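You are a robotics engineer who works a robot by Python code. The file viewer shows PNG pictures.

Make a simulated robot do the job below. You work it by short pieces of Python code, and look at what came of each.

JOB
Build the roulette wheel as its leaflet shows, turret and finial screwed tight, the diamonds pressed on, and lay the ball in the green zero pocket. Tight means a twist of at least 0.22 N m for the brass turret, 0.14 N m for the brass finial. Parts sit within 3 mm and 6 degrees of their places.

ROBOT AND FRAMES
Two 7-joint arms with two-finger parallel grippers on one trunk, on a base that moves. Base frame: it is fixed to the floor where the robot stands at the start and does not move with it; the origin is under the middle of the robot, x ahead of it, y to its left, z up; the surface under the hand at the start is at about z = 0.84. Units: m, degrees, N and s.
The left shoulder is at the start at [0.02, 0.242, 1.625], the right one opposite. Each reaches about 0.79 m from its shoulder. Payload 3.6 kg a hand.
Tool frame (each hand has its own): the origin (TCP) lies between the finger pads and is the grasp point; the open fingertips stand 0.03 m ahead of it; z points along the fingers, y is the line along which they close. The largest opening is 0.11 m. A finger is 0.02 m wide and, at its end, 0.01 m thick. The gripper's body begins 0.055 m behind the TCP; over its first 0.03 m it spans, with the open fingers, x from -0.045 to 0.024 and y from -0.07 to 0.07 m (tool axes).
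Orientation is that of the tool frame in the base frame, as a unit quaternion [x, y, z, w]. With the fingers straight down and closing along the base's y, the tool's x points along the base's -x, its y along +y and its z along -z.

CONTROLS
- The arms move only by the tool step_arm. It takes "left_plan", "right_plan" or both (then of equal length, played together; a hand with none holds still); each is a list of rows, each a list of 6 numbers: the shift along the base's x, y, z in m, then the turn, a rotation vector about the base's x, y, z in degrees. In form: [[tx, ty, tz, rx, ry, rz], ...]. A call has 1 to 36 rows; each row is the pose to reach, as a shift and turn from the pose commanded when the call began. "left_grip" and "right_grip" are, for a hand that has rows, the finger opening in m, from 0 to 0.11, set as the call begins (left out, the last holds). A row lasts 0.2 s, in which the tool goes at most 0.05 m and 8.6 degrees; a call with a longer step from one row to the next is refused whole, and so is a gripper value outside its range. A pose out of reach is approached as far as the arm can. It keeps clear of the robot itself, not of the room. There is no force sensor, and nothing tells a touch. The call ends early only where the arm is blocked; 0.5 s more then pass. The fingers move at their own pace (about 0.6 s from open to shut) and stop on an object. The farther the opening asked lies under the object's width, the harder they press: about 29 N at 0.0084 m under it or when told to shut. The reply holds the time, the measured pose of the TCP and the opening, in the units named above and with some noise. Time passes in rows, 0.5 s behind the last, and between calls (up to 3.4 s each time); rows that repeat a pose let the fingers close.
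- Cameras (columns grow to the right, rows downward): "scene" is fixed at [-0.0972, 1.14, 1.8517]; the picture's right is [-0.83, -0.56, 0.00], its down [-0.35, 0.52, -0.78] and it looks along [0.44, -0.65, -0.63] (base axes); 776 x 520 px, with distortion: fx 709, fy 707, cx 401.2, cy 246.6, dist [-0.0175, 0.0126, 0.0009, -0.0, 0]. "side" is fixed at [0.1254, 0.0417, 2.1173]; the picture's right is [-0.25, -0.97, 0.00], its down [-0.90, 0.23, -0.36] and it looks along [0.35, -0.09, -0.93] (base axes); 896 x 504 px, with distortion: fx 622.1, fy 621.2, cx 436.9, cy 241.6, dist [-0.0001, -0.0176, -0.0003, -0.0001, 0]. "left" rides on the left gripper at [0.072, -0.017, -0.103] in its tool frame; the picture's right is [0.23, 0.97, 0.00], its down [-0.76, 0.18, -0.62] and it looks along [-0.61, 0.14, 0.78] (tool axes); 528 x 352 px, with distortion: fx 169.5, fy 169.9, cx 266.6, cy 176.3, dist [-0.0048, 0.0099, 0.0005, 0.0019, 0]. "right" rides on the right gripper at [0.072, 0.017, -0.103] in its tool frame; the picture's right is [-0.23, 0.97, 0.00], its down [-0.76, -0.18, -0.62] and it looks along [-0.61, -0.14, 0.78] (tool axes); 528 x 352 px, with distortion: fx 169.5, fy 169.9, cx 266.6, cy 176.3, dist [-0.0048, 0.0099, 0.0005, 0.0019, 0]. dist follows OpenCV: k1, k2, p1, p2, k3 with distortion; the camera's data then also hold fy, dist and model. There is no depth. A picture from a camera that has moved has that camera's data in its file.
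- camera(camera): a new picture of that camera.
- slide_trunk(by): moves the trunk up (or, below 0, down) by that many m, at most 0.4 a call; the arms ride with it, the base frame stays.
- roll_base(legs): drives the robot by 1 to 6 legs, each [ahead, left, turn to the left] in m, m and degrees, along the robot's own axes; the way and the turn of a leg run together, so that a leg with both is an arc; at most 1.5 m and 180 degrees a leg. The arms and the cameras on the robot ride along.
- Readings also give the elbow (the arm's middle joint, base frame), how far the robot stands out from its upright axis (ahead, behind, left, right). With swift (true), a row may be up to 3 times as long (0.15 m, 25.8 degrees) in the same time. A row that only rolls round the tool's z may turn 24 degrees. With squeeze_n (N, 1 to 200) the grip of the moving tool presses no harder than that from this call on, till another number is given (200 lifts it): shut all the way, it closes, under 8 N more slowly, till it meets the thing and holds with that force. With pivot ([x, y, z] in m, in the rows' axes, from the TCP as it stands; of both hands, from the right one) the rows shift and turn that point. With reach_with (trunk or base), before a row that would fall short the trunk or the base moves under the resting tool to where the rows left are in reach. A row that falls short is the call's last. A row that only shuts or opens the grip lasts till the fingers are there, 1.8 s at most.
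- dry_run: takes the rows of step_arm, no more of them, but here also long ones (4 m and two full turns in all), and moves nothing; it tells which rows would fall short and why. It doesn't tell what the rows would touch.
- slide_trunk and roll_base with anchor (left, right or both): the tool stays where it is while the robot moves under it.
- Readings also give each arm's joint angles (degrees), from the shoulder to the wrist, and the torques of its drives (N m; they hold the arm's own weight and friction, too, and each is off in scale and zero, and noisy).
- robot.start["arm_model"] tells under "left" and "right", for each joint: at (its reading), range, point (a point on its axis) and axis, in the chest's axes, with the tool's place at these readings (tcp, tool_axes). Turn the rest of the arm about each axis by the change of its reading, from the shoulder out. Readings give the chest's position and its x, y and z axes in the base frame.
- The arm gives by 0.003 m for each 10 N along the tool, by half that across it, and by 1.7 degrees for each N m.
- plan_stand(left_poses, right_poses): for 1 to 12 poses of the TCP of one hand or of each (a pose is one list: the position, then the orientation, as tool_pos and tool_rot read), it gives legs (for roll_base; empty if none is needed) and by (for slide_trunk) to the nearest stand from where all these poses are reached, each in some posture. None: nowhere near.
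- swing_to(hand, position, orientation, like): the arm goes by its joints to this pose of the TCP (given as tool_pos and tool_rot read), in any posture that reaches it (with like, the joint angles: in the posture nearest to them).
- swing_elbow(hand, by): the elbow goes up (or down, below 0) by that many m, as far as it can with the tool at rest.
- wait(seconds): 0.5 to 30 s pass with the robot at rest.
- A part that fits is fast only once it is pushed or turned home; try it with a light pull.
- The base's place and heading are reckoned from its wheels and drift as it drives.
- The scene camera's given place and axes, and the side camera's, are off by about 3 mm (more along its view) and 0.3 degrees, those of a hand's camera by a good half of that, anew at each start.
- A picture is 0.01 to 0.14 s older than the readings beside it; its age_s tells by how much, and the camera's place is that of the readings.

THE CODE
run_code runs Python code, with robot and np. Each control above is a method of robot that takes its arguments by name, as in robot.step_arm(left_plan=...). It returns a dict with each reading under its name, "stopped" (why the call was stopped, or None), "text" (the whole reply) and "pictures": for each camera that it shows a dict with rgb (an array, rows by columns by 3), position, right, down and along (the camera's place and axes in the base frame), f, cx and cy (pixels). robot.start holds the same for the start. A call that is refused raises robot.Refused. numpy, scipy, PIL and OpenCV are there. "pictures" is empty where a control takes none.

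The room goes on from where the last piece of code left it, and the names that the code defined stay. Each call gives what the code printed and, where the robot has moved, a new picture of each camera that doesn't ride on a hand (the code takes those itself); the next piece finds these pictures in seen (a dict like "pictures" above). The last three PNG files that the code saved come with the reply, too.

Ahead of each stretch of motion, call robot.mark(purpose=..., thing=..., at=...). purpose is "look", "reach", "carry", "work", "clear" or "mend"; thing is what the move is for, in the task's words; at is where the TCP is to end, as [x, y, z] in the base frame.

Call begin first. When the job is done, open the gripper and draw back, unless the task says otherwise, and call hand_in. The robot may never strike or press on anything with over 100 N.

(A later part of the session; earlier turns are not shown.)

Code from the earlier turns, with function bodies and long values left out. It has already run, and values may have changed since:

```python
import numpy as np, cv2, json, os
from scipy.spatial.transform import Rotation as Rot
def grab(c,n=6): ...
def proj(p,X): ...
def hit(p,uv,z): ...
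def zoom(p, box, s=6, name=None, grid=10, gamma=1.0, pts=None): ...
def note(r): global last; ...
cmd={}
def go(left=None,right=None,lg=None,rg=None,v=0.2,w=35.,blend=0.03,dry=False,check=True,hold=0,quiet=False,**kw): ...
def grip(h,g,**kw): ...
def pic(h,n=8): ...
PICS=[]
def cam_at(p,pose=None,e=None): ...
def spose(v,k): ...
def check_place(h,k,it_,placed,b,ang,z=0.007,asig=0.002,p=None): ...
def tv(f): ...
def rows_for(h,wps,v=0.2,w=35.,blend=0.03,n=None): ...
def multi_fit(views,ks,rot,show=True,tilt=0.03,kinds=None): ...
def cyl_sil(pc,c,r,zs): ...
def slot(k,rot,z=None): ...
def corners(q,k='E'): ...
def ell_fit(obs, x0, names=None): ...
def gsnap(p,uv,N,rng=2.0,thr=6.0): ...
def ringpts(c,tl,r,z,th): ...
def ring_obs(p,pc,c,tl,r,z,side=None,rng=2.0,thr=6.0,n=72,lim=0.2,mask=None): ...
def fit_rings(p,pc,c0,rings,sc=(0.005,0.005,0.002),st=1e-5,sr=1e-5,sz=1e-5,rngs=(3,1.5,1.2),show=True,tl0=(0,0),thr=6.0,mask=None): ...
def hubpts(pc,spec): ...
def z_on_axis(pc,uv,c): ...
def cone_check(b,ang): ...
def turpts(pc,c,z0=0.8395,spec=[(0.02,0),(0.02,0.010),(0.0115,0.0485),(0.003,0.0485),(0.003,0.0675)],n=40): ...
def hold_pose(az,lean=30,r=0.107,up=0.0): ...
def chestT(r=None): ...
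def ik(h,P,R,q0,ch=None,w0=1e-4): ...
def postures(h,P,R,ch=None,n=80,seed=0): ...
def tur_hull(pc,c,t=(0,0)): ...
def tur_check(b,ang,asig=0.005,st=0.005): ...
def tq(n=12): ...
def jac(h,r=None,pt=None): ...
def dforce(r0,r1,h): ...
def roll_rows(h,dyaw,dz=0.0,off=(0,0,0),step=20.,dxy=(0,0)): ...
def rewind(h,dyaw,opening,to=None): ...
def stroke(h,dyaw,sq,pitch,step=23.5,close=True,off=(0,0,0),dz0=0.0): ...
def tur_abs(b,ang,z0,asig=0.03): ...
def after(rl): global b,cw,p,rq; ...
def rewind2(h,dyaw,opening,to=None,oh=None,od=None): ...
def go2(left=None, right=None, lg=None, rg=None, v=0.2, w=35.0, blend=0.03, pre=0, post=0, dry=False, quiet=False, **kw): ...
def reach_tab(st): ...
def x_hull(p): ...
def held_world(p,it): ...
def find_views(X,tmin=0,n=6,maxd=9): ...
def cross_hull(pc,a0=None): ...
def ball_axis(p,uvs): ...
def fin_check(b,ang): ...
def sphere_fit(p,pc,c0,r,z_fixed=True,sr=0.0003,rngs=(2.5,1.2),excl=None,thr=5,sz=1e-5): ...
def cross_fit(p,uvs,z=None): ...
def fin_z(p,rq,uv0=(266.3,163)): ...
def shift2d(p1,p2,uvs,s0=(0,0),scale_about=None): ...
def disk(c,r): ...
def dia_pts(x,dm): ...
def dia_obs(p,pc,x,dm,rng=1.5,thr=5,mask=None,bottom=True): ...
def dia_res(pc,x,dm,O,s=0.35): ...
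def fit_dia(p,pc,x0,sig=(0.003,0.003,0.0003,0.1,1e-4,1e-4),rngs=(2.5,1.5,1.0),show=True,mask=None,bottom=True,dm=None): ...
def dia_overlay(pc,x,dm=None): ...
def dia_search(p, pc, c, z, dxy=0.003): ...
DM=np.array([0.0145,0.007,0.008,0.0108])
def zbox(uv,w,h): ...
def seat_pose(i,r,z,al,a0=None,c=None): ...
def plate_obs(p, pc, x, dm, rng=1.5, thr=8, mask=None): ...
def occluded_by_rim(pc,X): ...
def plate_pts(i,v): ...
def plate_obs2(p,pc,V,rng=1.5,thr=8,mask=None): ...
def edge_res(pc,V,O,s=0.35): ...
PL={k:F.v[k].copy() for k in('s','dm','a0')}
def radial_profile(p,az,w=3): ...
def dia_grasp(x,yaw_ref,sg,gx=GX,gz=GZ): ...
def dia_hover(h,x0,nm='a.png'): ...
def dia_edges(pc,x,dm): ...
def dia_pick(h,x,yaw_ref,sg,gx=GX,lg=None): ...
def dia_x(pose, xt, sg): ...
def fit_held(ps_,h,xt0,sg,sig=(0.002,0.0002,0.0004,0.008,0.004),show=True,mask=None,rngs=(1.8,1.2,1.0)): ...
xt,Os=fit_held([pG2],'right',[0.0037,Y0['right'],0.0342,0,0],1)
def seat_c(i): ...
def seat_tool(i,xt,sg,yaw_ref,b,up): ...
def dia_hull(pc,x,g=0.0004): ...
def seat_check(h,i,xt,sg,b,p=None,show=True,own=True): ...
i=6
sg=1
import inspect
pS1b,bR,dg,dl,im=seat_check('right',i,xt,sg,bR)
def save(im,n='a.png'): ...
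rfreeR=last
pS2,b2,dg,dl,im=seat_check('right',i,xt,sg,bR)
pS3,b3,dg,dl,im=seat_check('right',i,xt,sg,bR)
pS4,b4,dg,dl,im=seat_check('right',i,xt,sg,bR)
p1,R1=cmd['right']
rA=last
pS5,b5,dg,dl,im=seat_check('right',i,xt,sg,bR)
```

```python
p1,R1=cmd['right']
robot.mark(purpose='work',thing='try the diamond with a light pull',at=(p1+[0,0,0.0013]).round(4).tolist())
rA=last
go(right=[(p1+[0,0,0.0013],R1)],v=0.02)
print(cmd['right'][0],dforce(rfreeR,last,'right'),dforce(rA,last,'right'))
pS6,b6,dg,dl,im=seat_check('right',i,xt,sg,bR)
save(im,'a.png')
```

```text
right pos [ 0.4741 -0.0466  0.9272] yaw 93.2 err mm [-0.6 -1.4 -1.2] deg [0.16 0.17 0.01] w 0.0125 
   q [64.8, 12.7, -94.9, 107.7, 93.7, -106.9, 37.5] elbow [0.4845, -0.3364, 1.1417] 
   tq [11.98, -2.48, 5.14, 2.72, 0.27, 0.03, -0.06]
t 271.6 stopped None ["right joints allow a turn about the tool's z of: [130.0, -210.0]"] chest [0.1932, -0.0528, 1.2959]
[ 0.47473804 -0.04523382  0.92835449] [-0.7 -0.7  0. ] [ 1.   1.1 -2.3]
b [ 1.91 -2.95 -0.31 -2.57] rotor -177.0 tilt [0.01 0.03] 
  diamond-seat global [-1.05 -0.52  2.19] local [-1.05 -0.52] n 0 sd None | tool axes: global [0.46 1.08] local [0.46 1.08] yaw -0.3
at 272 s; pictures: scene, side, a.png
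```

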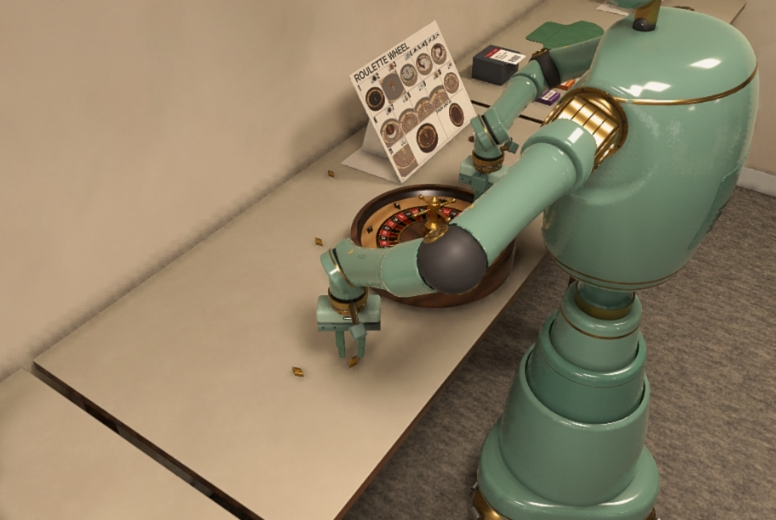

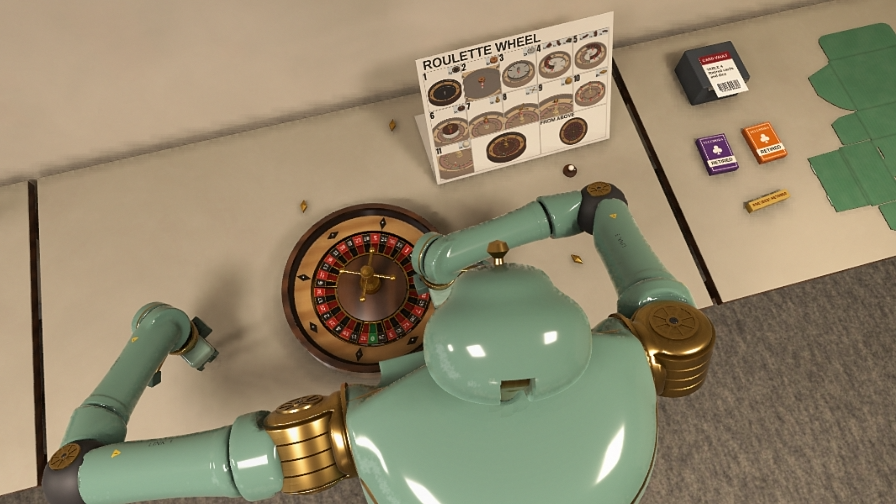

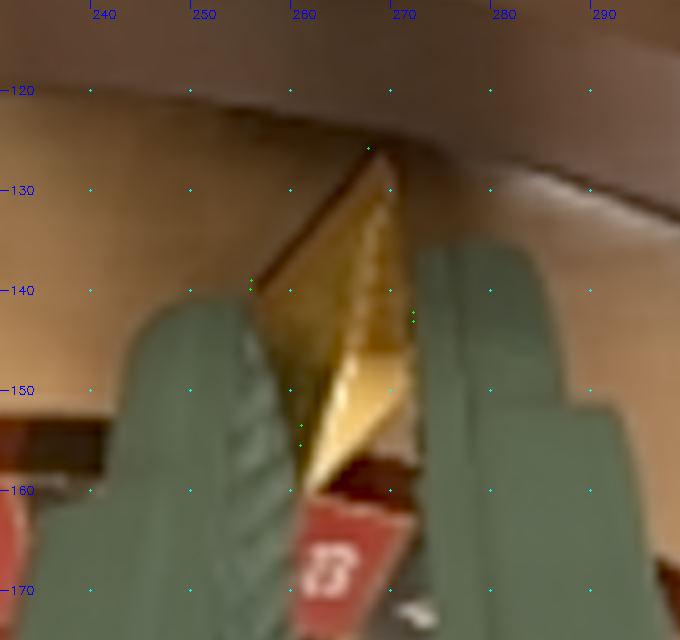

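```python
p1,R1=cmd['right']
tgt=np.array([p1[0]-0.0003,p1[1]-0.0003,0.9187])
robot.mark(purpose='work',thing='press the diamond home',at=tgt.round(4).tolist())
rA=last
go(right=[(tgt,R1)],v=0.015)
print(cmd['right'][0],dforce(rfreeR,last,'right'),dforce(rA,last,'right'))
pS7,b7,dg,dl,im=seat_check('right',i,xt,sg,bR)
save(im,'a.png')
import cv2
def shift(pa,pb,box):
    x0,y0,x1,y1=box
    A=cv2.cvtColor(np.float32(pa['rgb']),cv2.COLOR_RGB2GRAY); Bm=cv2.cvtColor(np.float32(pb['rgb']),cv2.COLOR_RGB2GRAY)
    M=np.array([[1,0,x0],[0,1,y0]],np.float32)
    cc,M=cv2.findTransformECC(A[y0:y1,x0:x1],Bm,M,cv2.MOTION_TRANSLATION,(3,100,1e-6),None,1)
    return np.array([M[0,2]-x0,M[1,2]-y0]).round(2)
for nm,pp in [('S2',pS2),('S3',pS3),('S4',pS4),('S5',pS5),('S6',pS6),('S7',pS7)]:
    print(nm,'ring',shift(pS4,pp,(205,152,236,175)),'num',shift(pS4,pp,(262,160,272,174)),'dia',shift(pS4,pp,(262,134,271,156)),'rim',shift(pS4,pp,(140,140,172,170)), pp['tool'][0].round(4))
```

```text
right pos [ 0.4753 -0.0454  0.9254] yaw 93.2 err mm [0.9 0.1 6.7] deg [ 0.25 -0.07  0.09] w 0.0125 
   q [64.5, 12.6, -95.1, 107.4, 93.1, -106.8, 37.3] elbow [0.4812, -0.3354, 1.1408] 
   tq [6.07, -0.95, -0.43, 0.78, 0.56, 0.42, 0.01]
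t 272.9 stopped None ["right joints allow a turn about the tool's z of: [130.0, -210.0]"] chest [0.1918, -0.0532, 1.2963]
[ 0.47443804 -0.04553382  0.9187    ] [ -2.2   0.6 -19.8] [ -1.6   1.3 -19.8]
b [ 4.53 -0.79  3.65  2.31] rotor -175.3 tilt [-0.05 -0.16] 
  diamond-seat global [ 2.02  1.01 -3.5 ] local [2.02 1.01] n 0 sd None | tool axes: global [-0.89 -2.07] local [-0.89 -2.07] yaw 0.0
S2 ring [ 0.62 -1.53] num [ 0.45 -1.5 ] dia [ 0.04 -0.03] rim [ 1.31 -1.49] [ 0.4749 -0.0457  0.9274]
S3 ring [-0.02  0.1 ] num [0.01 0.03] dia [0.01 0.02] rim [-0.2   0.29] [ 0.4739 -0.0461  0.9258]
S4 ring [0. 0.] num [0. 0.] dia [0. 0.] rim [0. 0.] [ 0.4737 -0.046   0.9257]
S5 ring [0.05 0.02] num [0.01 0.02] dia [ 0.02 -0.02] rim [0.07 0.1 ] [ 0.4738 -0.0461  0.9257]
S6 ring [ 0.03 -0.71] num [-0.31 -0.65] dia [ 0.02 -0.02] rim [ 0.62 -0.72] [ 0.4741 -0.0466  0.9272]
S7 ring [-0.39  0.05] num [-0.34  0.13] dia [ 0.04 -0.04] rim [-0.38 -0.17] [ 0.4753 -0.0454  0.9254]
at 273 s; pictures: scene, side, a.png
```

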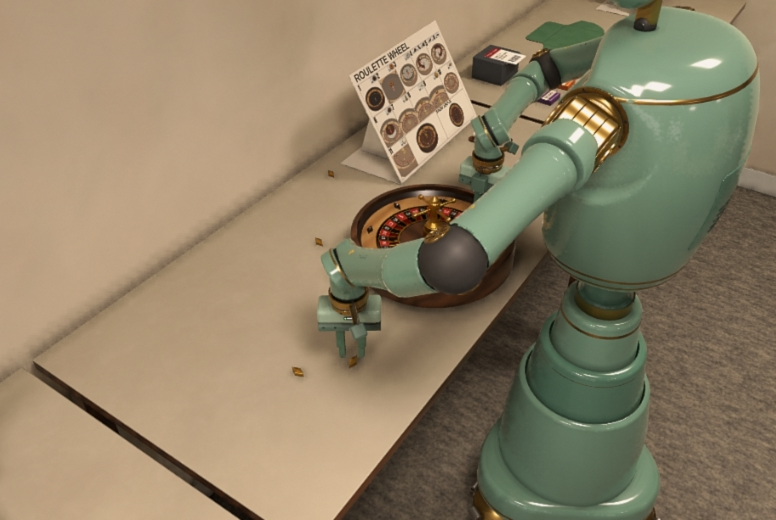

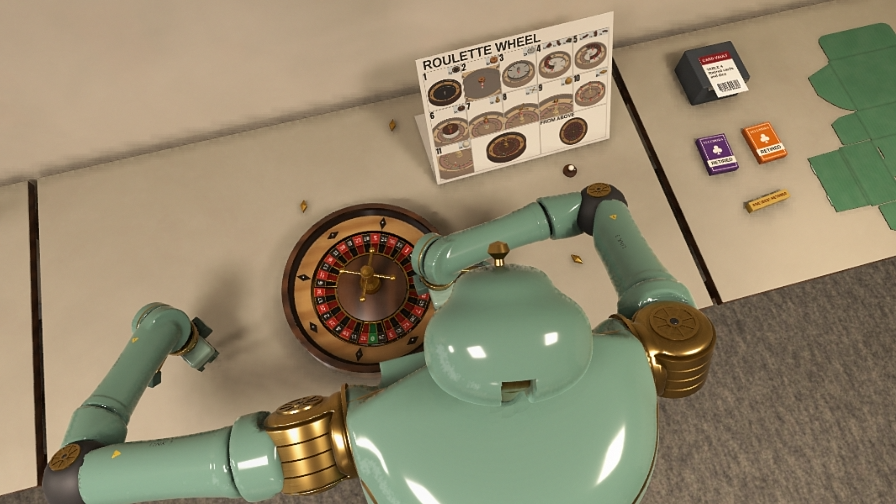

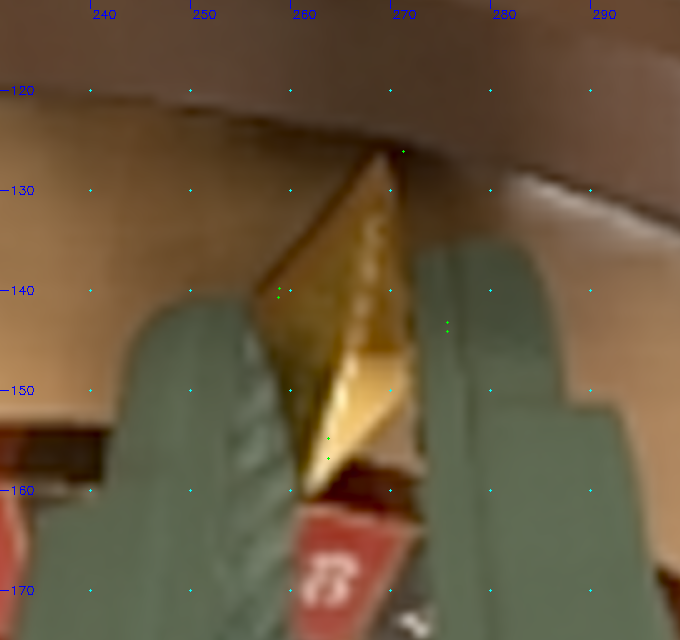

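```python
ps=grab('side',24)
save(zoom(ps,(555,60,625,125),14,grid=None,gamma=1.0),'a.png')
pc_=grab('scene',24)
save(zoom(pc_,(420,55,475,110),16,grid=None,gamma=1.0),'b.png')
# earlier hand pictures that show the leaflet best
Lc=np.array([0.83,-0.48,0.98]); best=[]
for k,p in enumerate(PICS):
    if p['name'] in('left','right'):
        d=Lc-np.array(p['position']); z=d@np.array(p['along'])
        if z>0.05:
            uv=proj(p,Lc[None])[0]
            if 0<uv[0]<528 and 0<uv[1]<200: best.append((round(z,2),k,p['name'],uv.round()))
print(sorted(best,key=lambda x:x[0])[:8])
```

```text
[]
at 273 s; pictures: a.png, b.png
```

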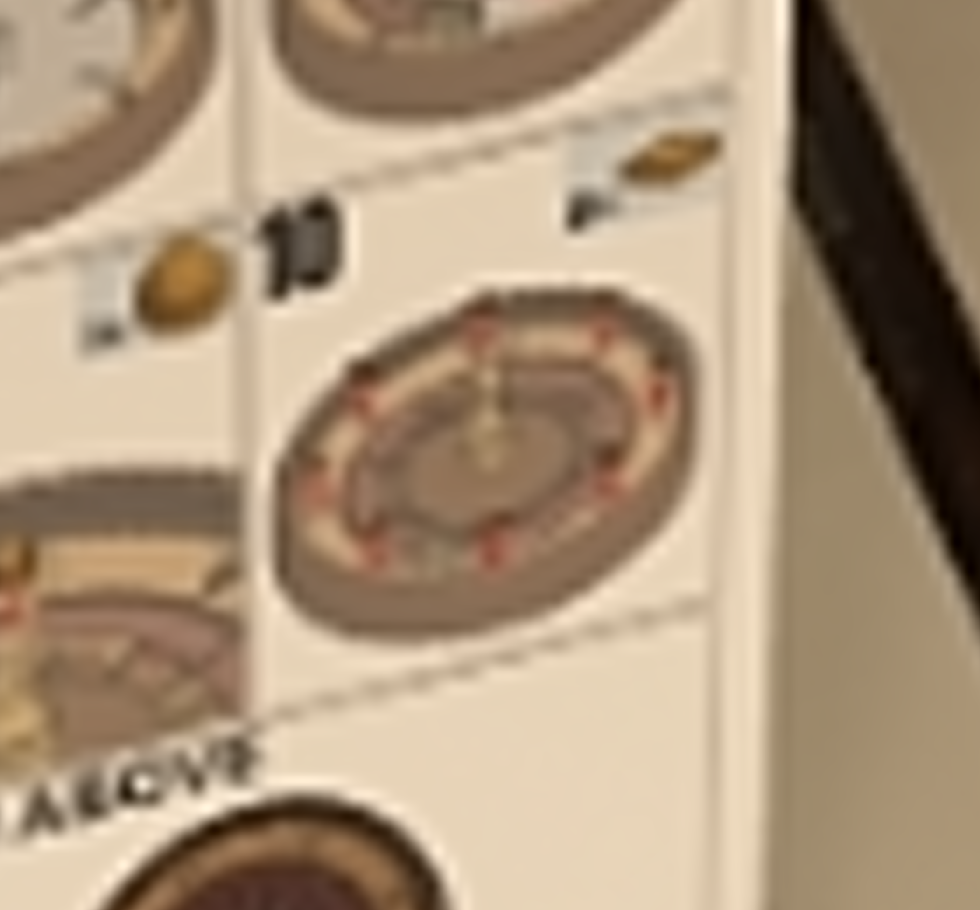

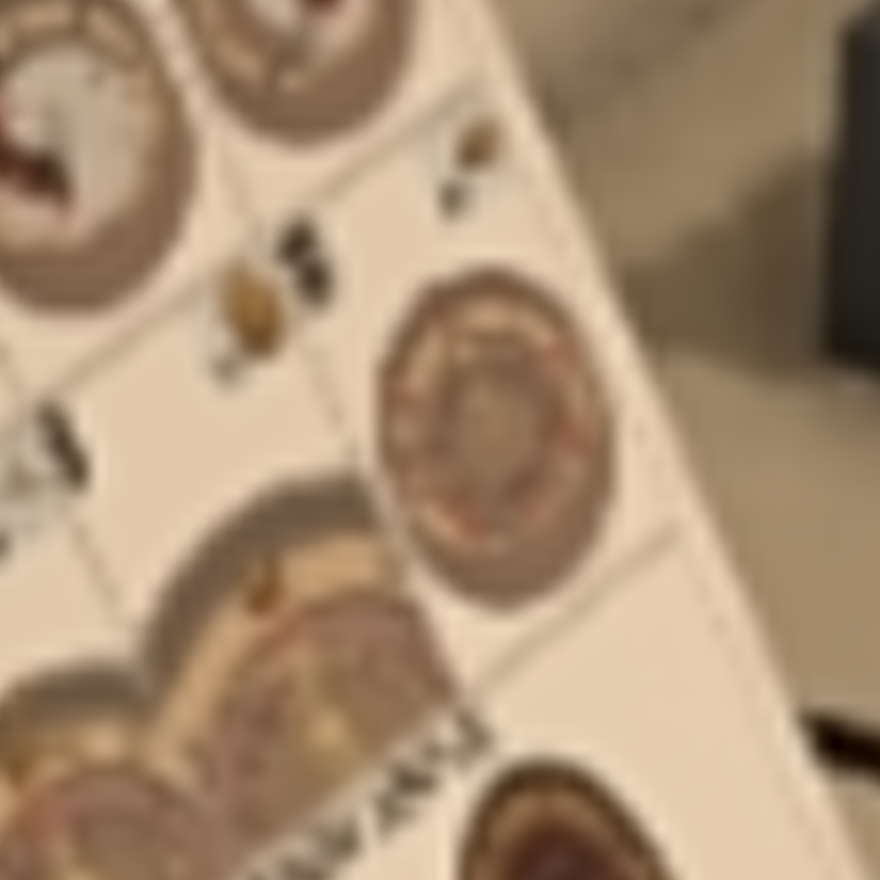

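```python
p1,R1=cmd['right']
tgt=np.array([p1[0],p1[1],0.9282])
robot.mark(purpose='work',thing='try the diamond with a light pull',at=tgt.round(4).tolist())
rA=last
go(right=[(tgt,R1)],v=0.02)
print(cmd['right'][0],dforce(rfreeR,last,'right'),dforce(rA,last,'right'))
pS8,b8,dg,dl,im=seat_check('right',i,xt,sg,bR)
save(im,'a.png')
for nm,pp in [('S6',pS6),('S7',pS7),('S8',pS8)]:
    print(nm,'ring',shift(pS4,pp,(205,152,236,175)),'num',shift(pS4,pp,(262,160,272,174)),'dia',shift(pS4,pp,(262,134,271,156)),'rim',shift(pS4,pp,(140,140,172,170)), pp['tool'][0].round(4))
```

```text
right pos [ 0.4752 -0.0455  0.9272] yaw 93.2 err mm [ 0.8  0.  -1. ] deg [-0.    0.16  0.09] w 0.0125 
   q [64.9, 12.7, -95.1, 107.8, 93.7, -106.8, 37.6] elbow [0.481, -0.3359, 1.1421] 
   tq [12.2, -2.29, 4.77, 3.24, 0.53, 0.0, 0.01]
t 274.2 stopped None ["right joints allow a turn about the tool's z of: [130.0, -210.0]"] chest [0.1941, -0.0532, 1.2952]
[ 0.47443804 -0.04553382  0.9282    ] [-1.8 -2.   1.3] [ 0.6 -2.7 21.2]
b [ 2.22 -2.62 -0.25 -2.65] rotor -177.0 tilt [0.01 0.02] 
  diamond-seat global [-1.04 -0.48  2.09] local [-1.04 -0.48] n 0 sd None | tool axes: global [0.42 1.06] local [0.42 1.06] yaw -0.3
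S6 ring [ 0.03 -0.71] num [-0.31 -0.65] dia [ 0.02 -0.02] rim [ 0.62 -0.72] [ 0.4741 -0.0466  0.9272]
S7 ring [-0.39  0.05] num [-0.34  0.13] dia [ 0.04 -0.04] rim [-0.38 -0.17] [ 0.4753 -0.0454  0.9254]
S8 ring [-0.05 -0.63] num [-0.29 -0.63] dia [ 0.03 -0.05] rim [ 0.52 -0.67] [ 0.4752 -0.0455  0.9272]
at 274 s; pictures: scene, side, a.png
```

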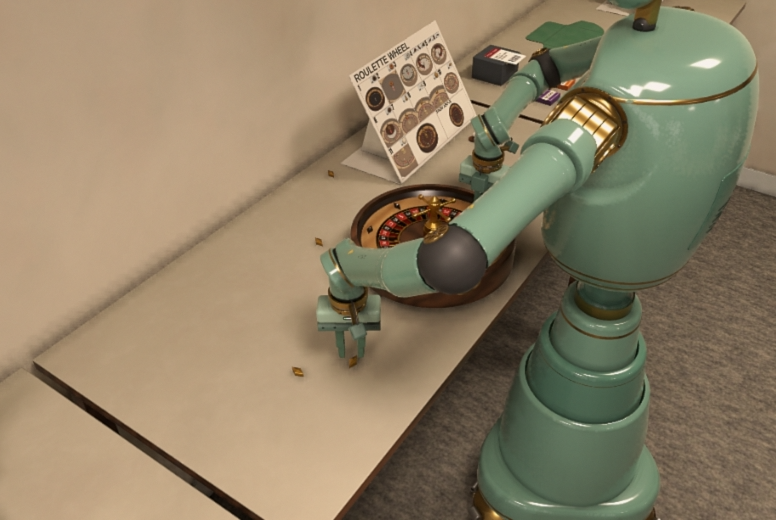

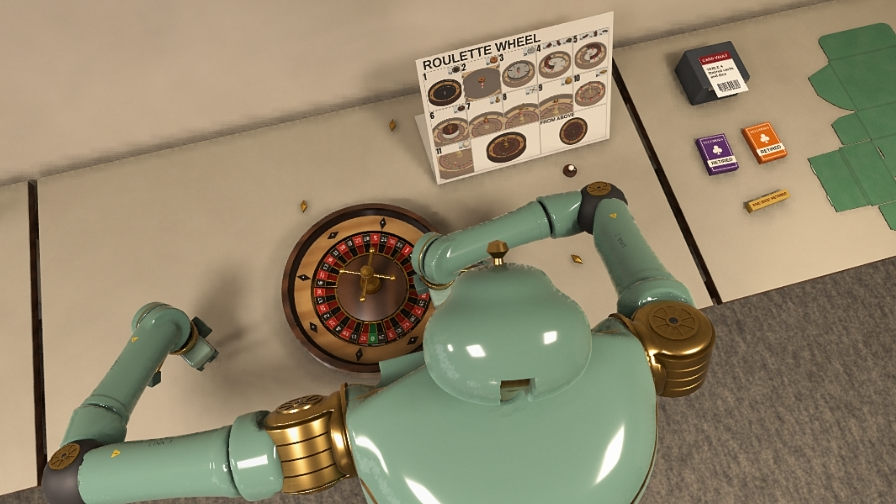

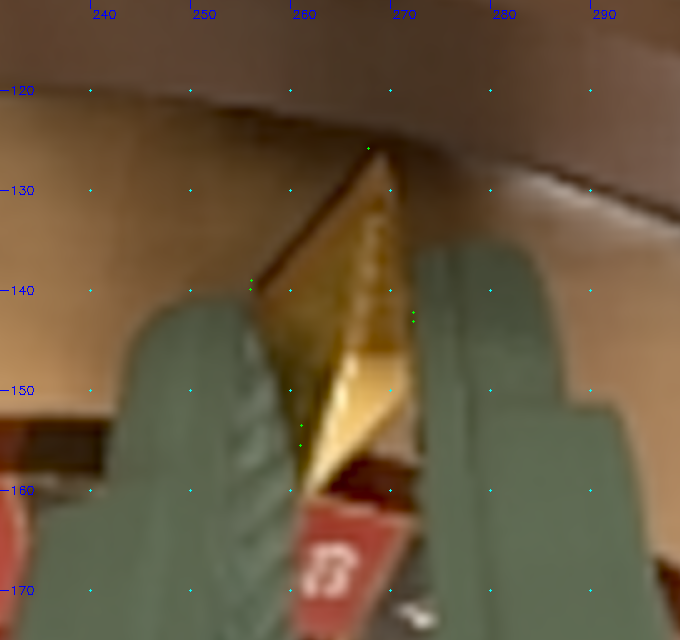

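```python
p1,R1=cmd['right']
tgt=np.array([p1[0]+0.0003,p1[1]+0.0003,0.9125])
robot.mark(purpose='work',thing='press the diamond home',at=tgt.round(4).tolist())
rA=last
go(right=[(np.r_[tgt[:2],0.9265],R1),(tgt,R1)],v=0.02,blend=0.0005)
print(cmd['right'][0],dforce(rfreeR,last,'right'),dforce(rA,last,'right'))
pS9,b9,dg,dl,im=seat_check('right',i,xt,sg,bR+[0,0,0.013,0])
save(im,'a.png')
for nm,pp in [('S7',pS7),('S8',pS8),('S9',pS9)]:
    print(nm,'ring',shift(pS4,pp,(205,152,236,175)),'num',shift(pS4,pp,(262,160,272,174)),'dia',shift(pS4,pp,(262,134,271,156)),'rim',shift(pS4,pp,(140,140,172,170)), pp['tool'][0].round(4))
```

```text
right pos [ 0.474  -0.0458  0.9226] yaw 93.2 err mm [-0.7 -0.6 10.1] deg [0.32 0.01 0.09] w 0.0125 
   q [64.2, 12.6, -95.2, 106.8, 92.6, -106.2, 36.6] elbow [0.4797, -0.3352, 1.1395] 
   tq [4.76, -0.48, -1.71, -1.46, 0.15, 0.22, -0.07]
t 275.5 stopped None ["right joints allow a turn about the tool's z of: [130.0, -200.0]"] chest [0.1909, -0.0522, 1.2953]
[ 0.47473804 -0.04523382  0.9125    ] [ -0.1   1.3 -27.7] [  1.7   3.3 -29.1]
b [ 1.9  -2.94 11.24 -3.46] rotor -177.1 tilt [0.03 0.04] 
  diamond-seat global [-1.18 -0.44 -2.12] local [-1.18 -0.44] n 0 sd None | tool axes: global [0.38 1.21] local [0.38 1.21] yaw -0.3
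S7 ring [-0.39  0.05] num [-0.34  0.13] dia [ 0.04 -0.04] rim [-0.38 -0.17] [ 0.4753 -0.0454  0.9254]
S8 ring [-0.05 -0.63] num [-0.29 -0.63] dia [ 0.03 -0.05] rim [ 0.52 -0.67] [ 0.4752 -0.0455  0.9272]
S9 ring [-0.77  1.83] num [0.08 1.9 ] dia [0.16 1.48] rim [-1.95  1.83] [ 0.474  -0.0458  0.9226]
at 276 s; pictures: scene, side, a.png
```

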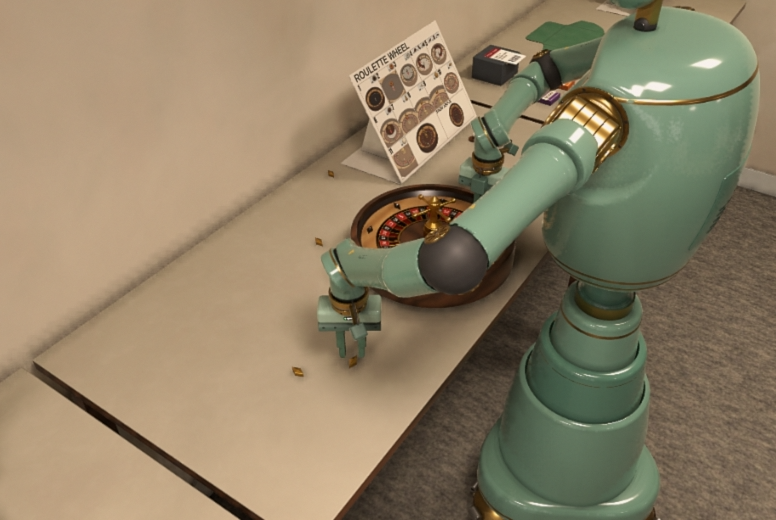

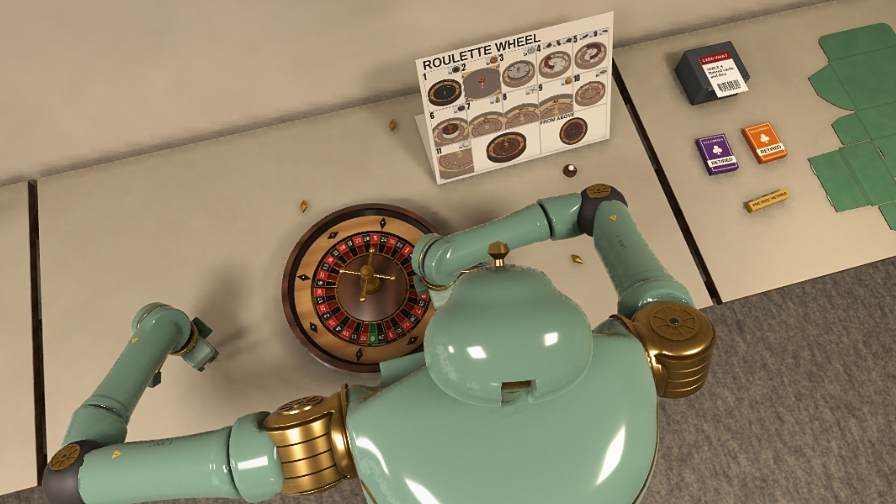

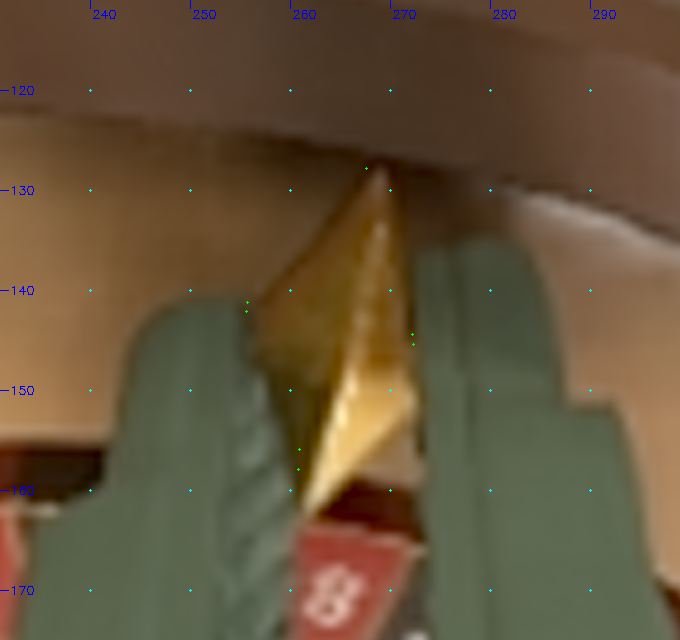

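```python
def relmove(pa,pb,boxes,zs):
    # camera translation (world) and small turn from picture shifts of static patches at known heights
    pc=pa['cam']; P_=[]; S_=[]
    for bx,z in zip(boxes,zs):
        uv=np.array([(bx[0]+bx[2])/2,(bx[1]+bx[3])/2]); P_.append(np.ravel(hit(pc,uv,z))[:3]); S_.append(shift(pa,pb,bx))
    P_=np.array(P_); S_=np.array(S_)
    from scipy.optimize import least_squares
    c=pa['cmd'][0]
    def mv(x,P): return c+Rot.from_rotvec(x[3:]).apply(P-c)+x[:3]
    f=lambda x:np.r_[((proj(pc,mv(x,P_))-proj(pc,P_))-S_).ravel()/0.05,x[3:]/0.003]
    s=least_squares(f,np.zeros(6),x_scale=1e-3); return s.x,f(s.x)[:-3]*0.05,lambda P:proj(pc,mv(s.x,P))-proj(pc,P)
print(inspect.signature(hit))
boxes=[(212,153,238,170),(262,161,272,174),(144,146,168,166),(120,208,150,222),(176,168,200,186),(158,190,180,214),(334,176,354,190),(300,166,318,184)]
zs=[0.886,0.886,0.8917,0.8917,0.886,0.886,0.8917,0.886]
for nm,pp in [('S2',pS2),('S7',pS7),('S8',pS8),('S9',pS9)]:
    try:
        x,res,fn=relmove(pS4,pp,boxes,zs)
    except Exception as e: print(e); continue
    out=[]
    for bx,z in [((264,124,273,134),0.8997),((259,148,270,163),0.900),((262,140,271,152),0.902)]:
        uv=np.array([(bx[0]+bx[2])/2,(bx[1]+bx[3])/2]); P=np.ravel(hit(pS4['cam'],uv,z))[:3]
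        out.append((shift(pS4,pp,bx),fn(P[None])[0].round(2)))
    print(nm,'world moves by (mm)',(x[:3]*1000).round(2),np.degrees(x[3:]).round(2),'rms %.2f'%res.std(),out)
```

```text
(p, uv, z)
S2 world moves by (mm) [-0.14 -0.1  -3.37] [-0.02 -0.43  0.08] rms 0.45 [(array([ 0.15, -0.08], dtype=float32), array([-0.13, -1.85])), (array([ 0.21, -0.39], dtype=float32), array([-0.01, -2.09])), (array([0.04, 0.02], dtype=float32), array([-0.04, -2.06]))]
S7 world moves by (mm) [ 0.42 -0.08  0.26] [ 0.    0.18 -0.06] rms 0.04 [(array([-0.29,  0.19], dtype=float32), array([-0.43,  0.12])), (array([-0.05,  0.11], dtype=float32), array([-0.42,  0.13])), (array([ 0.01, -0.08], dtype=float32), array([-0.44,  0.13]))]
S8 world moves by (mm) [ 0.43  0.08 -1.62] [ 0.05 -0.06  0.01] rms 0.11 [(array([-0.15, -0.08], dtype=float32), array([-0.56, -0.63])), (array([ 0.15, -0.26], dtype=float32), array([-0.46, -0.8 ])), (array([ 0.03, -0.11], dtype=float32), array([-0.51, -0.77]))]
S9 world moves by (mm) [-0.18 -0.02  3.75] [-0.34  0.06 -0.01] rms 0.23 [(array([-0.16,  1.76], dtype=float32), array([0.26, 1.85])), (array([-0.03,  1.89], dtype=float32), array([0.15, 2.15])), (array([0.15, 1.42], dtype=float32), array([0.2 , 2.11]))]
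at 276 s; pictures: none, as the robot has not moved
```

```python
p1,R1=cmd['right']
tgt=np.array([p1[0],p1[1],0.9228])
robot.mark(purpose='work',thing='try the diamond with a light pull',at=(tgt+[0,0,0.0035]).round(4).tolist())
go(right=[(tgt,R1)],v=0.04)
pS10=pic('right',12)
go2(right=[(tgt+[0,0,0.0035],R1)],rg=0.0,v=0.012,pre=2,squeeze_n=1.5)
pS11=pic('right',12)
for nm,pp in [('S9',pS9),('S10',pS10),('S11',pS11)]:
    print(nm,'ring',shift(pS4,pp,(205,152,236,175)),'num',shift(pS4,pp,(262,160,272,174)),'dia',shift(pS4,pp,(264,124,273,134)),shift(pS4,pp,(259,148,270,163)),'rim',shift(pS4,pp,(140,140,172,170)), pp['tool'][0].round(4))
save(np.hstack([zoom(pp,(245,112,289,176),10,grid=10,gamma=0.65) for pp in (pS4,pS10,pS11)]),'a.png')
```

```text
right pos [ 0.474  -0.0462  0.9229] yaw 93.2 err mm [-0.7 -1.   0.1] deg [0.15 0.33 0.01] w 0.0125 
   q [64.4, 12.8, -95.2, 107.2, 92.9, -106.1, 36.7] elbow [0.4814, -0.3365, 1.1378] 
   tq [12.13, -1.75, 3.92, 2.81, 0.44, -0.2, 0.01]
t 276.3 stopped None ["right joints allow a turn about the tool's z of: [130.0, -210.0]"] chest [0.194, -0.0528, 1.2948]
right pos [ 0.4749 -0.046   0.9257] yaw 93.2 err mm [ 0.2 -0.8 -0.6] deg [-0.   -0.    0.01] w 0.0133 
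   q [64.9, 12.7, -95.4, 107.5, 93.4, -106.5, 37.4] elbow [0.4819, -0.3353, 1.143] 
   tq [12.29, -2.76, 4.5, 2.97, 0.32, -0.14, -0.02]
t 277.8 stopped None ["right joints allow a turn about the tool's z of: [130.0, -210.0]"] chest [0.1939, -0.0529, 1.295]
S9 ring [-0.77  1.83] num [0.08 1.9 ] dia [-0.16  1.76] [-0.03  1.89] rim [-1.95  1.83] [ 0.474  -0.0458  0.9226]
S10 ring [-0.85  2.15] num [-0.04  2.12] dia [-0.27  2.06] [-0.06  2.  ] rim [-2.14  2.25] [ 0.474  -0.0462  0.9229]
S11 ring [0.28 0.55] num [0.41 0.9 ] dia [0.12 1.49] [0.25 1.79] rim [0.51 0.52] [ 0.4749 -0.046   0.9257]
at 278 s; pictures: scene, side, a.png
```

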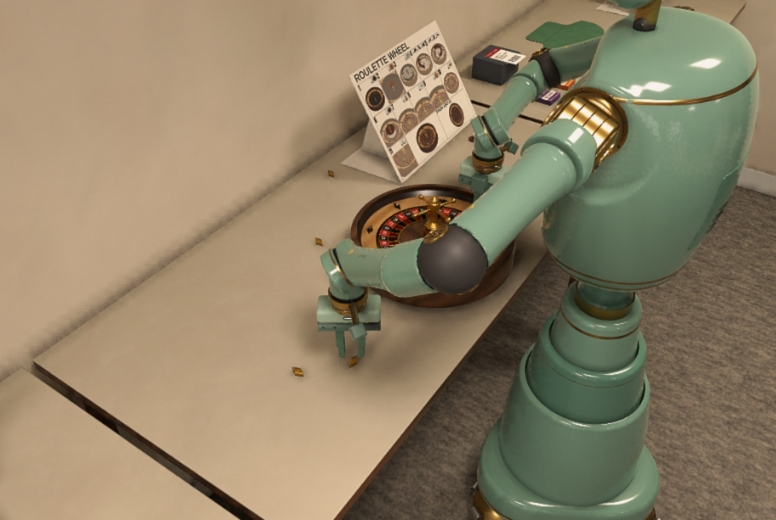

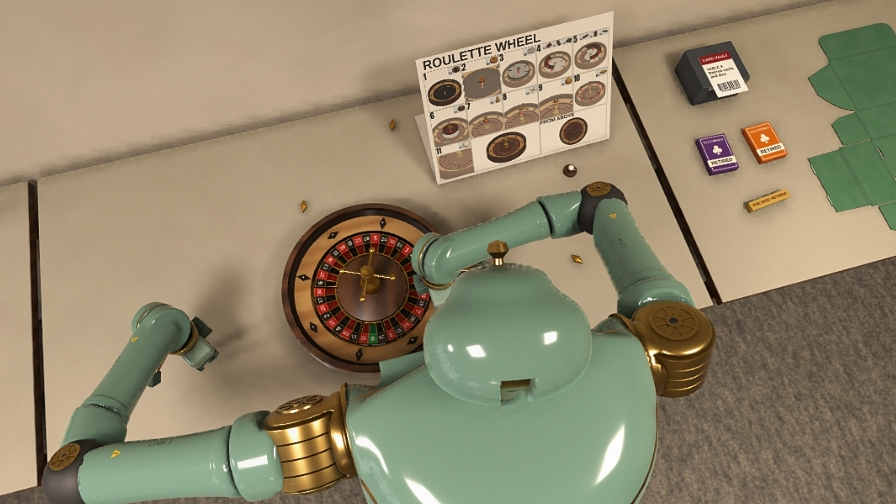

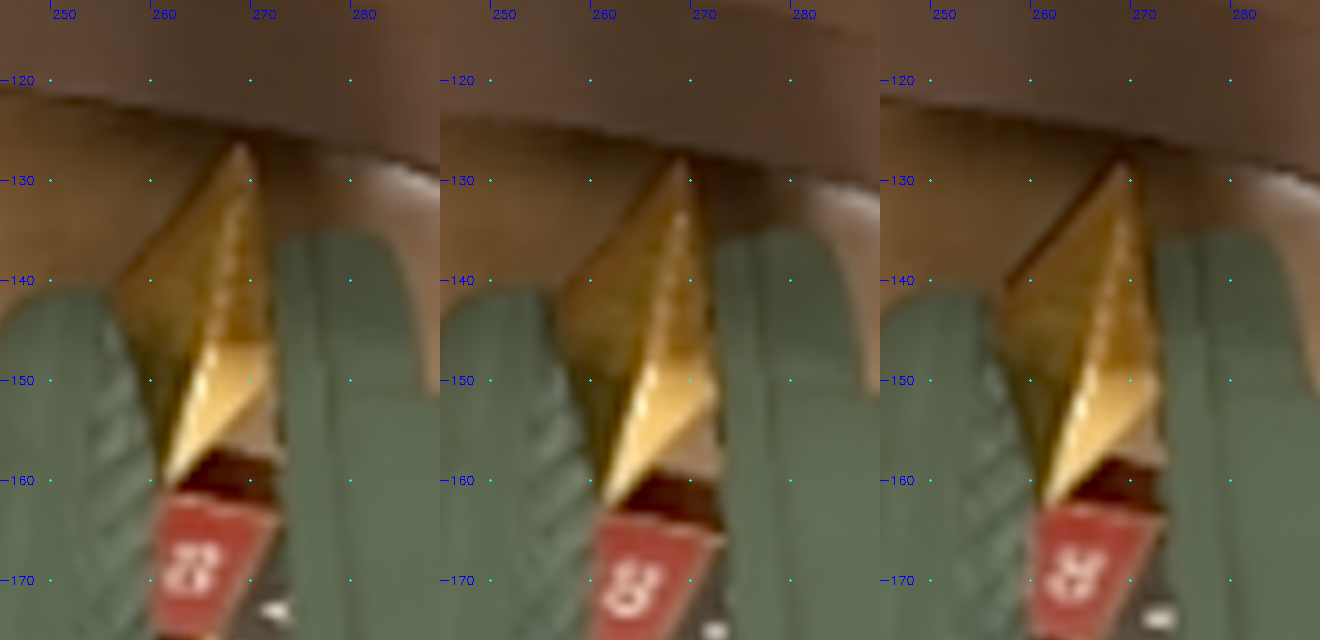

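```python
robot.mark(purpose='clear',thing='let go of the diamond on its peg',at=cmd['right'][0].round(4).tolist())
grip('right',0.017,squeeze_n=200)
pS12=pic('right',12)
for nm,pp in [('S10',pS10),('S11',pS11),('S12',pS12)]:
    print(nm,'ring',shift(pS4,pp,(205,152,236,175)),'num',shift(pS4,pp,(262,160,272,174)),'dia',shift(pS4,pp,(264,124,273,134)),shift(pS4,pp,(259,148,270,163)),'rim',shift(pS4,pp,(140,140,172,170)), pp['tool'][0].round(4))
save(np.hstack([zoom(pp,(245,112,289,176),10,grid=10,gamma=0.65) for pp in (pS4,pS11,pS12)]),'a.png')
print(PL,DM)
```

```text
right pos [ 0.4748 -0.0461  0.9262] yaw 93.2 err mm [ 0.1 -0.9 -0.1] deg [-0.16 -0.    0.01] w 0.0173 
   q [65.0, 12.6, -95.4, 107.6, 93.5, -106.6, 37.5] elbow [0.4819, -0.3353, 1.143] 
   tq [11.78, -3.3, 5.02, 2.67, 0.09, 0.0, -0.03]
t 278.7 stopped None ["right joints allow a turn about the tool's z of: [130.0, -210.0]"] chest [0.1938, -0.0531, 1.295]
S10 ring [-0.85  2.15] num [-0.04  2.12] dia [-0.27  2.06] [-0.06  2.  ] rim [-2.14  2.25] [ 0.474  -0.0462  0.9229]
S11 ring [0.28 0.55] num [0.41 0.9 ] dia [0.12 1.49] [0.25 1.79] rim [0.51 0.52] [ 0.4749 -0.046   0.9257]
S12 ring [0.38 0.37] num [0.18 0.52] dia [0.87 1.09] [0.29 0.6 ] rim [0.85 0.32] [ 0.4748 -0.0461  0.9262]
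{'s': array([0.14190582, 0.8916899 , 0.        , 0.88994224, 0.11817187]), 'dm': array([0.0147952 , 0.00742731]), 'a0': array([-0.38978793])} [0.0145 0.007  0.008  0.0108]
at 279 s; pictures: scene, side, a.png
```

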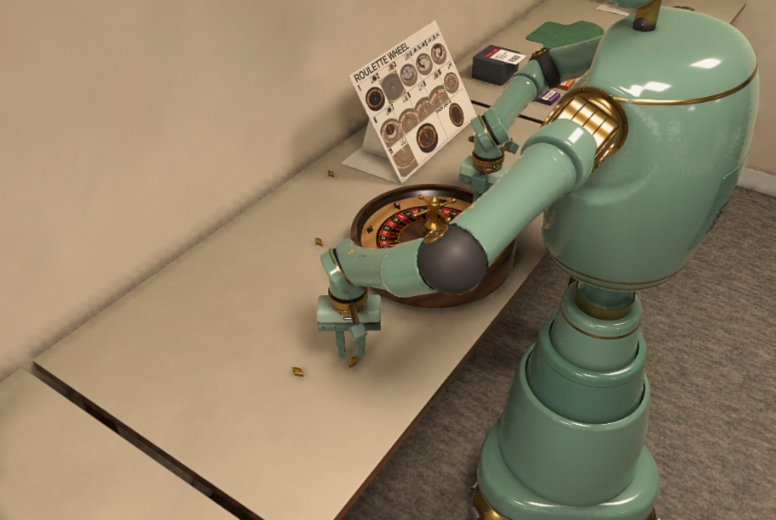

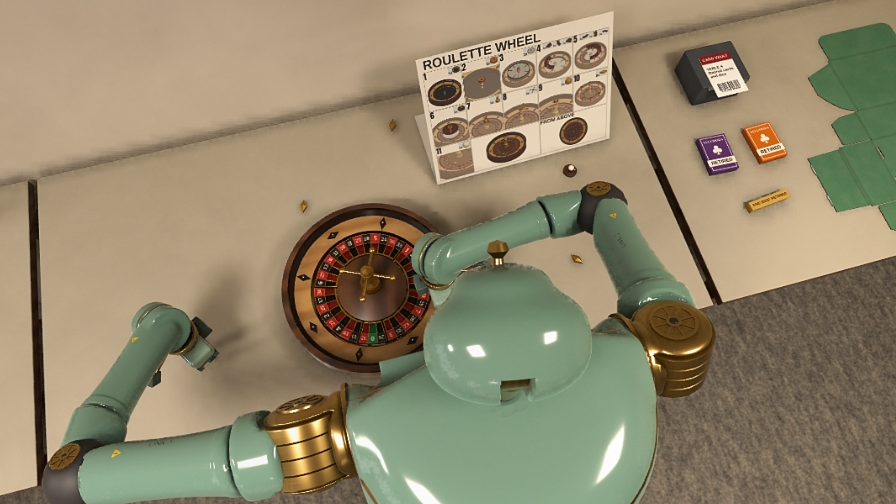

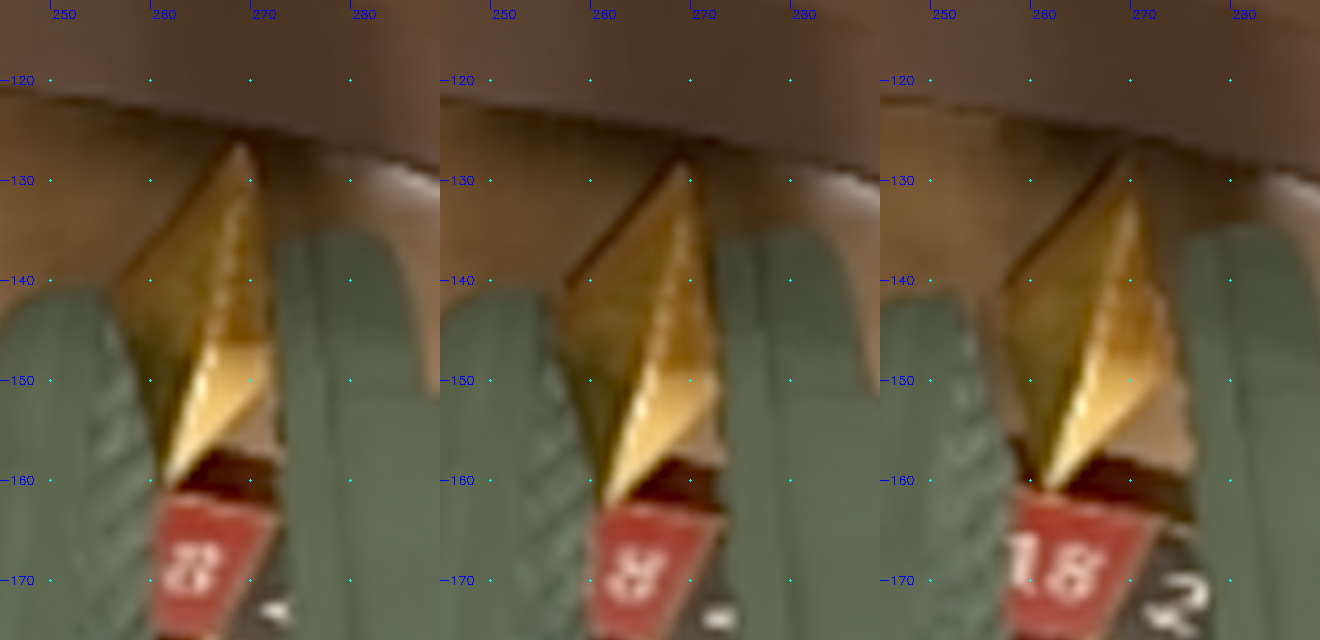

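```python
p1,R1=cmd['right']
pc=cam_at(pS12); x0=dia_x(pS12['cmd'],xt+[0,0,0.0005,0,0],sg)
xS,O=fit_dia(pS12,pc,x0,sig=(0.003,0.003,0.0004,0.05,1e-4,1e-4),rngs=(2,1.3,1.0))
print(xS.round(4),R1.inv().apply(xS[:3]-p1)*1000)
ap=np.array([xS[0],xS[1],0.9257-0.03415+0.0108+0.03])
print(ap)
robot.mark(purpose='reach',thing='top of the diamond, to press it home',at=(ap+[0,0,0.004]).round(4).tolist())
go(right=[(np.r_[p1[:2],ap[2]+0.005],R1)],v=0.05)
pS13=pic('right',12)
robot.mark(purpose='work',thing='press the diamond home',at=(ap+[0,0,-0.002]).round(4).tolist())
go2(right=[(ap+[0,0,0.004],R1),(ap+[0,0,-0.002],R1)],rg=0.0,v=0.02,pre=1,blend=0.001)
print(dforce(rfreeR,last,'right'))
pS14=pic('right',12)
save(np.hstack([zoom(pp,(240,102,294,166),10,grid=10,gamma=0.65) for pp in (pS13,pS14)]),'a.png')
```

```text
dia [ 0.4742 -0.0494  0.8922] ang 68.8 tilt [-0. -0.] sd [0.12 0.25 0.38] [0.4 0.  0. ] rms 1.17 54
[ 0.4742 -0.0494  0.8922  1.2    -0.     -0.    ] [ 4.16298159  0.73650769 34.12598523]
[ 0.47423137 -0.04943098  0.93235   ]
right pos [ 0.4736 -0.0459  0.9373] yaw 93.2 err mm [-1.1 -0.7 -0.1] deg [-0.   -0.    0.01] w 0.0173 
   q [66.5, 12.7, -95.2, 108.7, 95.2, -107.3, 38.7] elbow [0.4899, -0.338, 1.147] 
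   tq [12.63, -3.57, 5.25, 2.48, 0.13, -0.04, -0.01]
t 279.7 stopped None ["right joints allow a turn about the tool's z of: [130.0, -210.0]"] chest [0.1939, -0.0531, 1.295]
right pos [ 0.4735 -0.0499  0.9322] yaw 93.2 err mm [-0.7 -0.5  1.8] deg [ 0.   -0.16  0.01] w 0.0 
   q [66.0, 13.5, -95.4, 109.0, 94.4, -106.9, 38.2] elbow [0.4838, -0.3395, 1.1458] 
   tq [9.02, -1.62, 2.49, 1.83, 0.31, 0.29, 0.03]
t 281.3 stopped None ["right joints allow a turn about the tool's z of: [130.0, -210.0]"] chest [0.1935, -0.0532, 1.2951]
[ -1.2   0.6 -10.2]
at 281 s; pictures: scene, side, a.png
```

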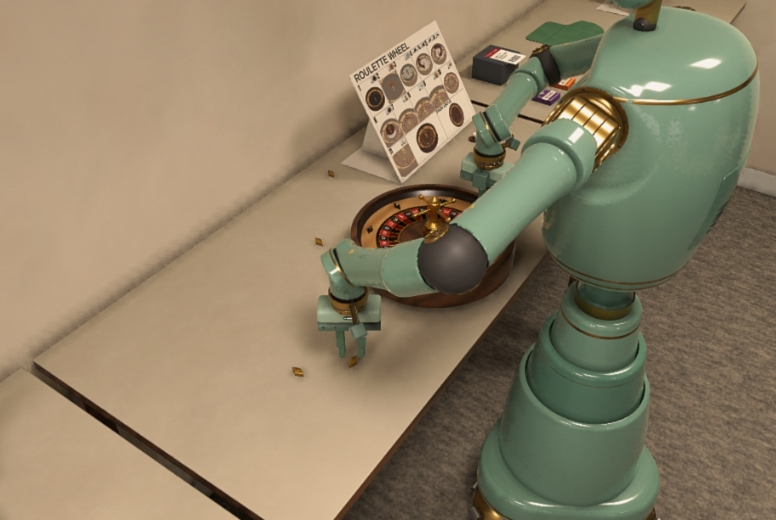

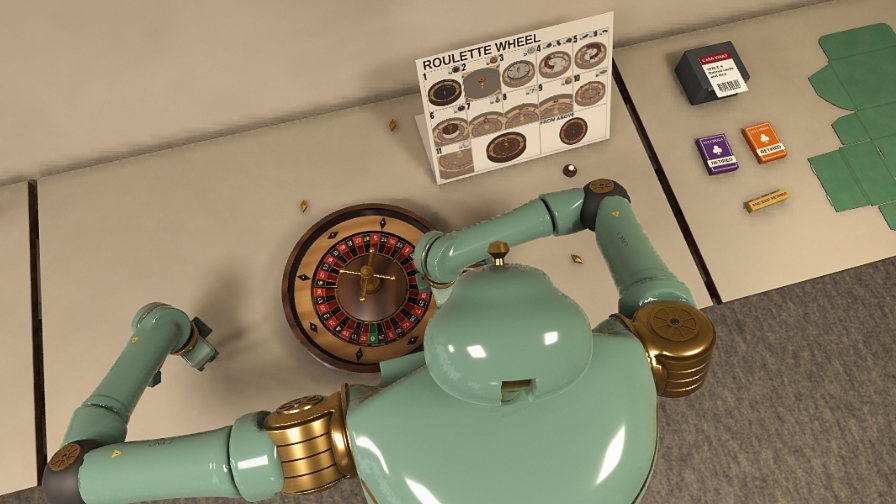

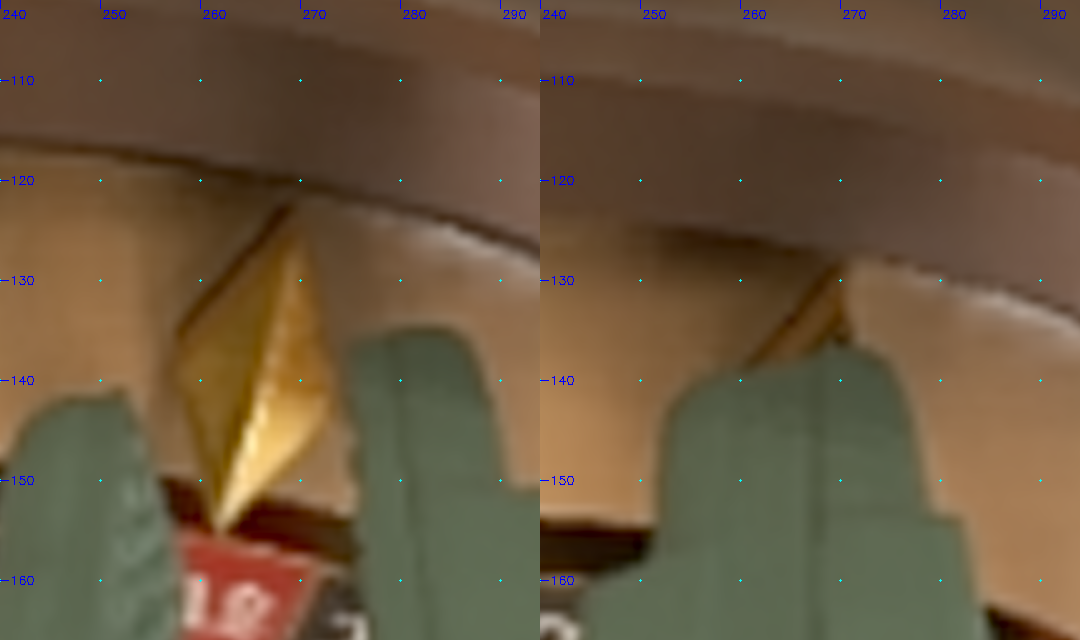

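```python
p1,R1=cmd['right']
tgt=np.r_[p1[:2],0.9322-0.017]
robot.mark(purpose='work',thing='press the diamond home',at=tgt.round(4).tolist())
go(right=[(tgt,R1)],v=0.025)
print(dforce(rfreeR,last,'right'))
pS15=pic('right',12)
for nm,pp in [('S15',pS15)]:
    print(nm,'ring',shift(pS14,pp,(205,152,236,175)),'dia',shift(pS14,pp,(264,126,273,135)),'rim',shift(pS14,pp,(140,140,172,170)),'rim2',shift(pS14,pp,(334,176,354,190)), pp['tool'][0].round(4))
save(np.hstack([zoom(pp,(240,102,294,166),10,grid=10,gamma=0.65) for pp in (pS14,pS15)]),'a.png')
```

```text
right pos [ 0.4743 -0.0504  0.9333] yaw 93.3 err mm [ 0.1 -1.  18.1] deg [ 0.02 -0.65  0.17] w 0.0 
   q [66.3, 13.2, -95.6, 108.9, 94.2, -106.8, 38.3] elbow [0.4874, -0.3386, 1.1445] 
   tq [11.39, -2.31, 4.43, 1.69, 0.0, -0.16, -0.04]
t 283.0 stopped stopped in row 5 (right hand): the arm was blocked; the commanded pose is now the measured one ["right joints allow a turn about the tool's z of: [130.0, -210.0]", 'stopped in row 5 (right hand): the arm was blocked; the commanded pose is now the measured one'] chest [0.1921, -0.0536, 1.295]
!!! SHORT
Traceback (most recent call last):
  File "code196", line 4, in <module>
    go(right=[(tgt,R1)],v=0.025)
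    ~~^^^^^^^^^^^^^^^^^^^^^^^^^^
  File "code20", line 80, in go
    return send(rows,{'left':lg,'right':rg},quiet=quiet,**kw)
  File "code20", line 68, in send
    if short: print('!!! SHORT'); raise RuntimeError('short')
                                  ^^^^^^^^^^^^^^^^^^^^^^^^^^^
RuntimeError: short
at 283 s; pictures: scene, side
```

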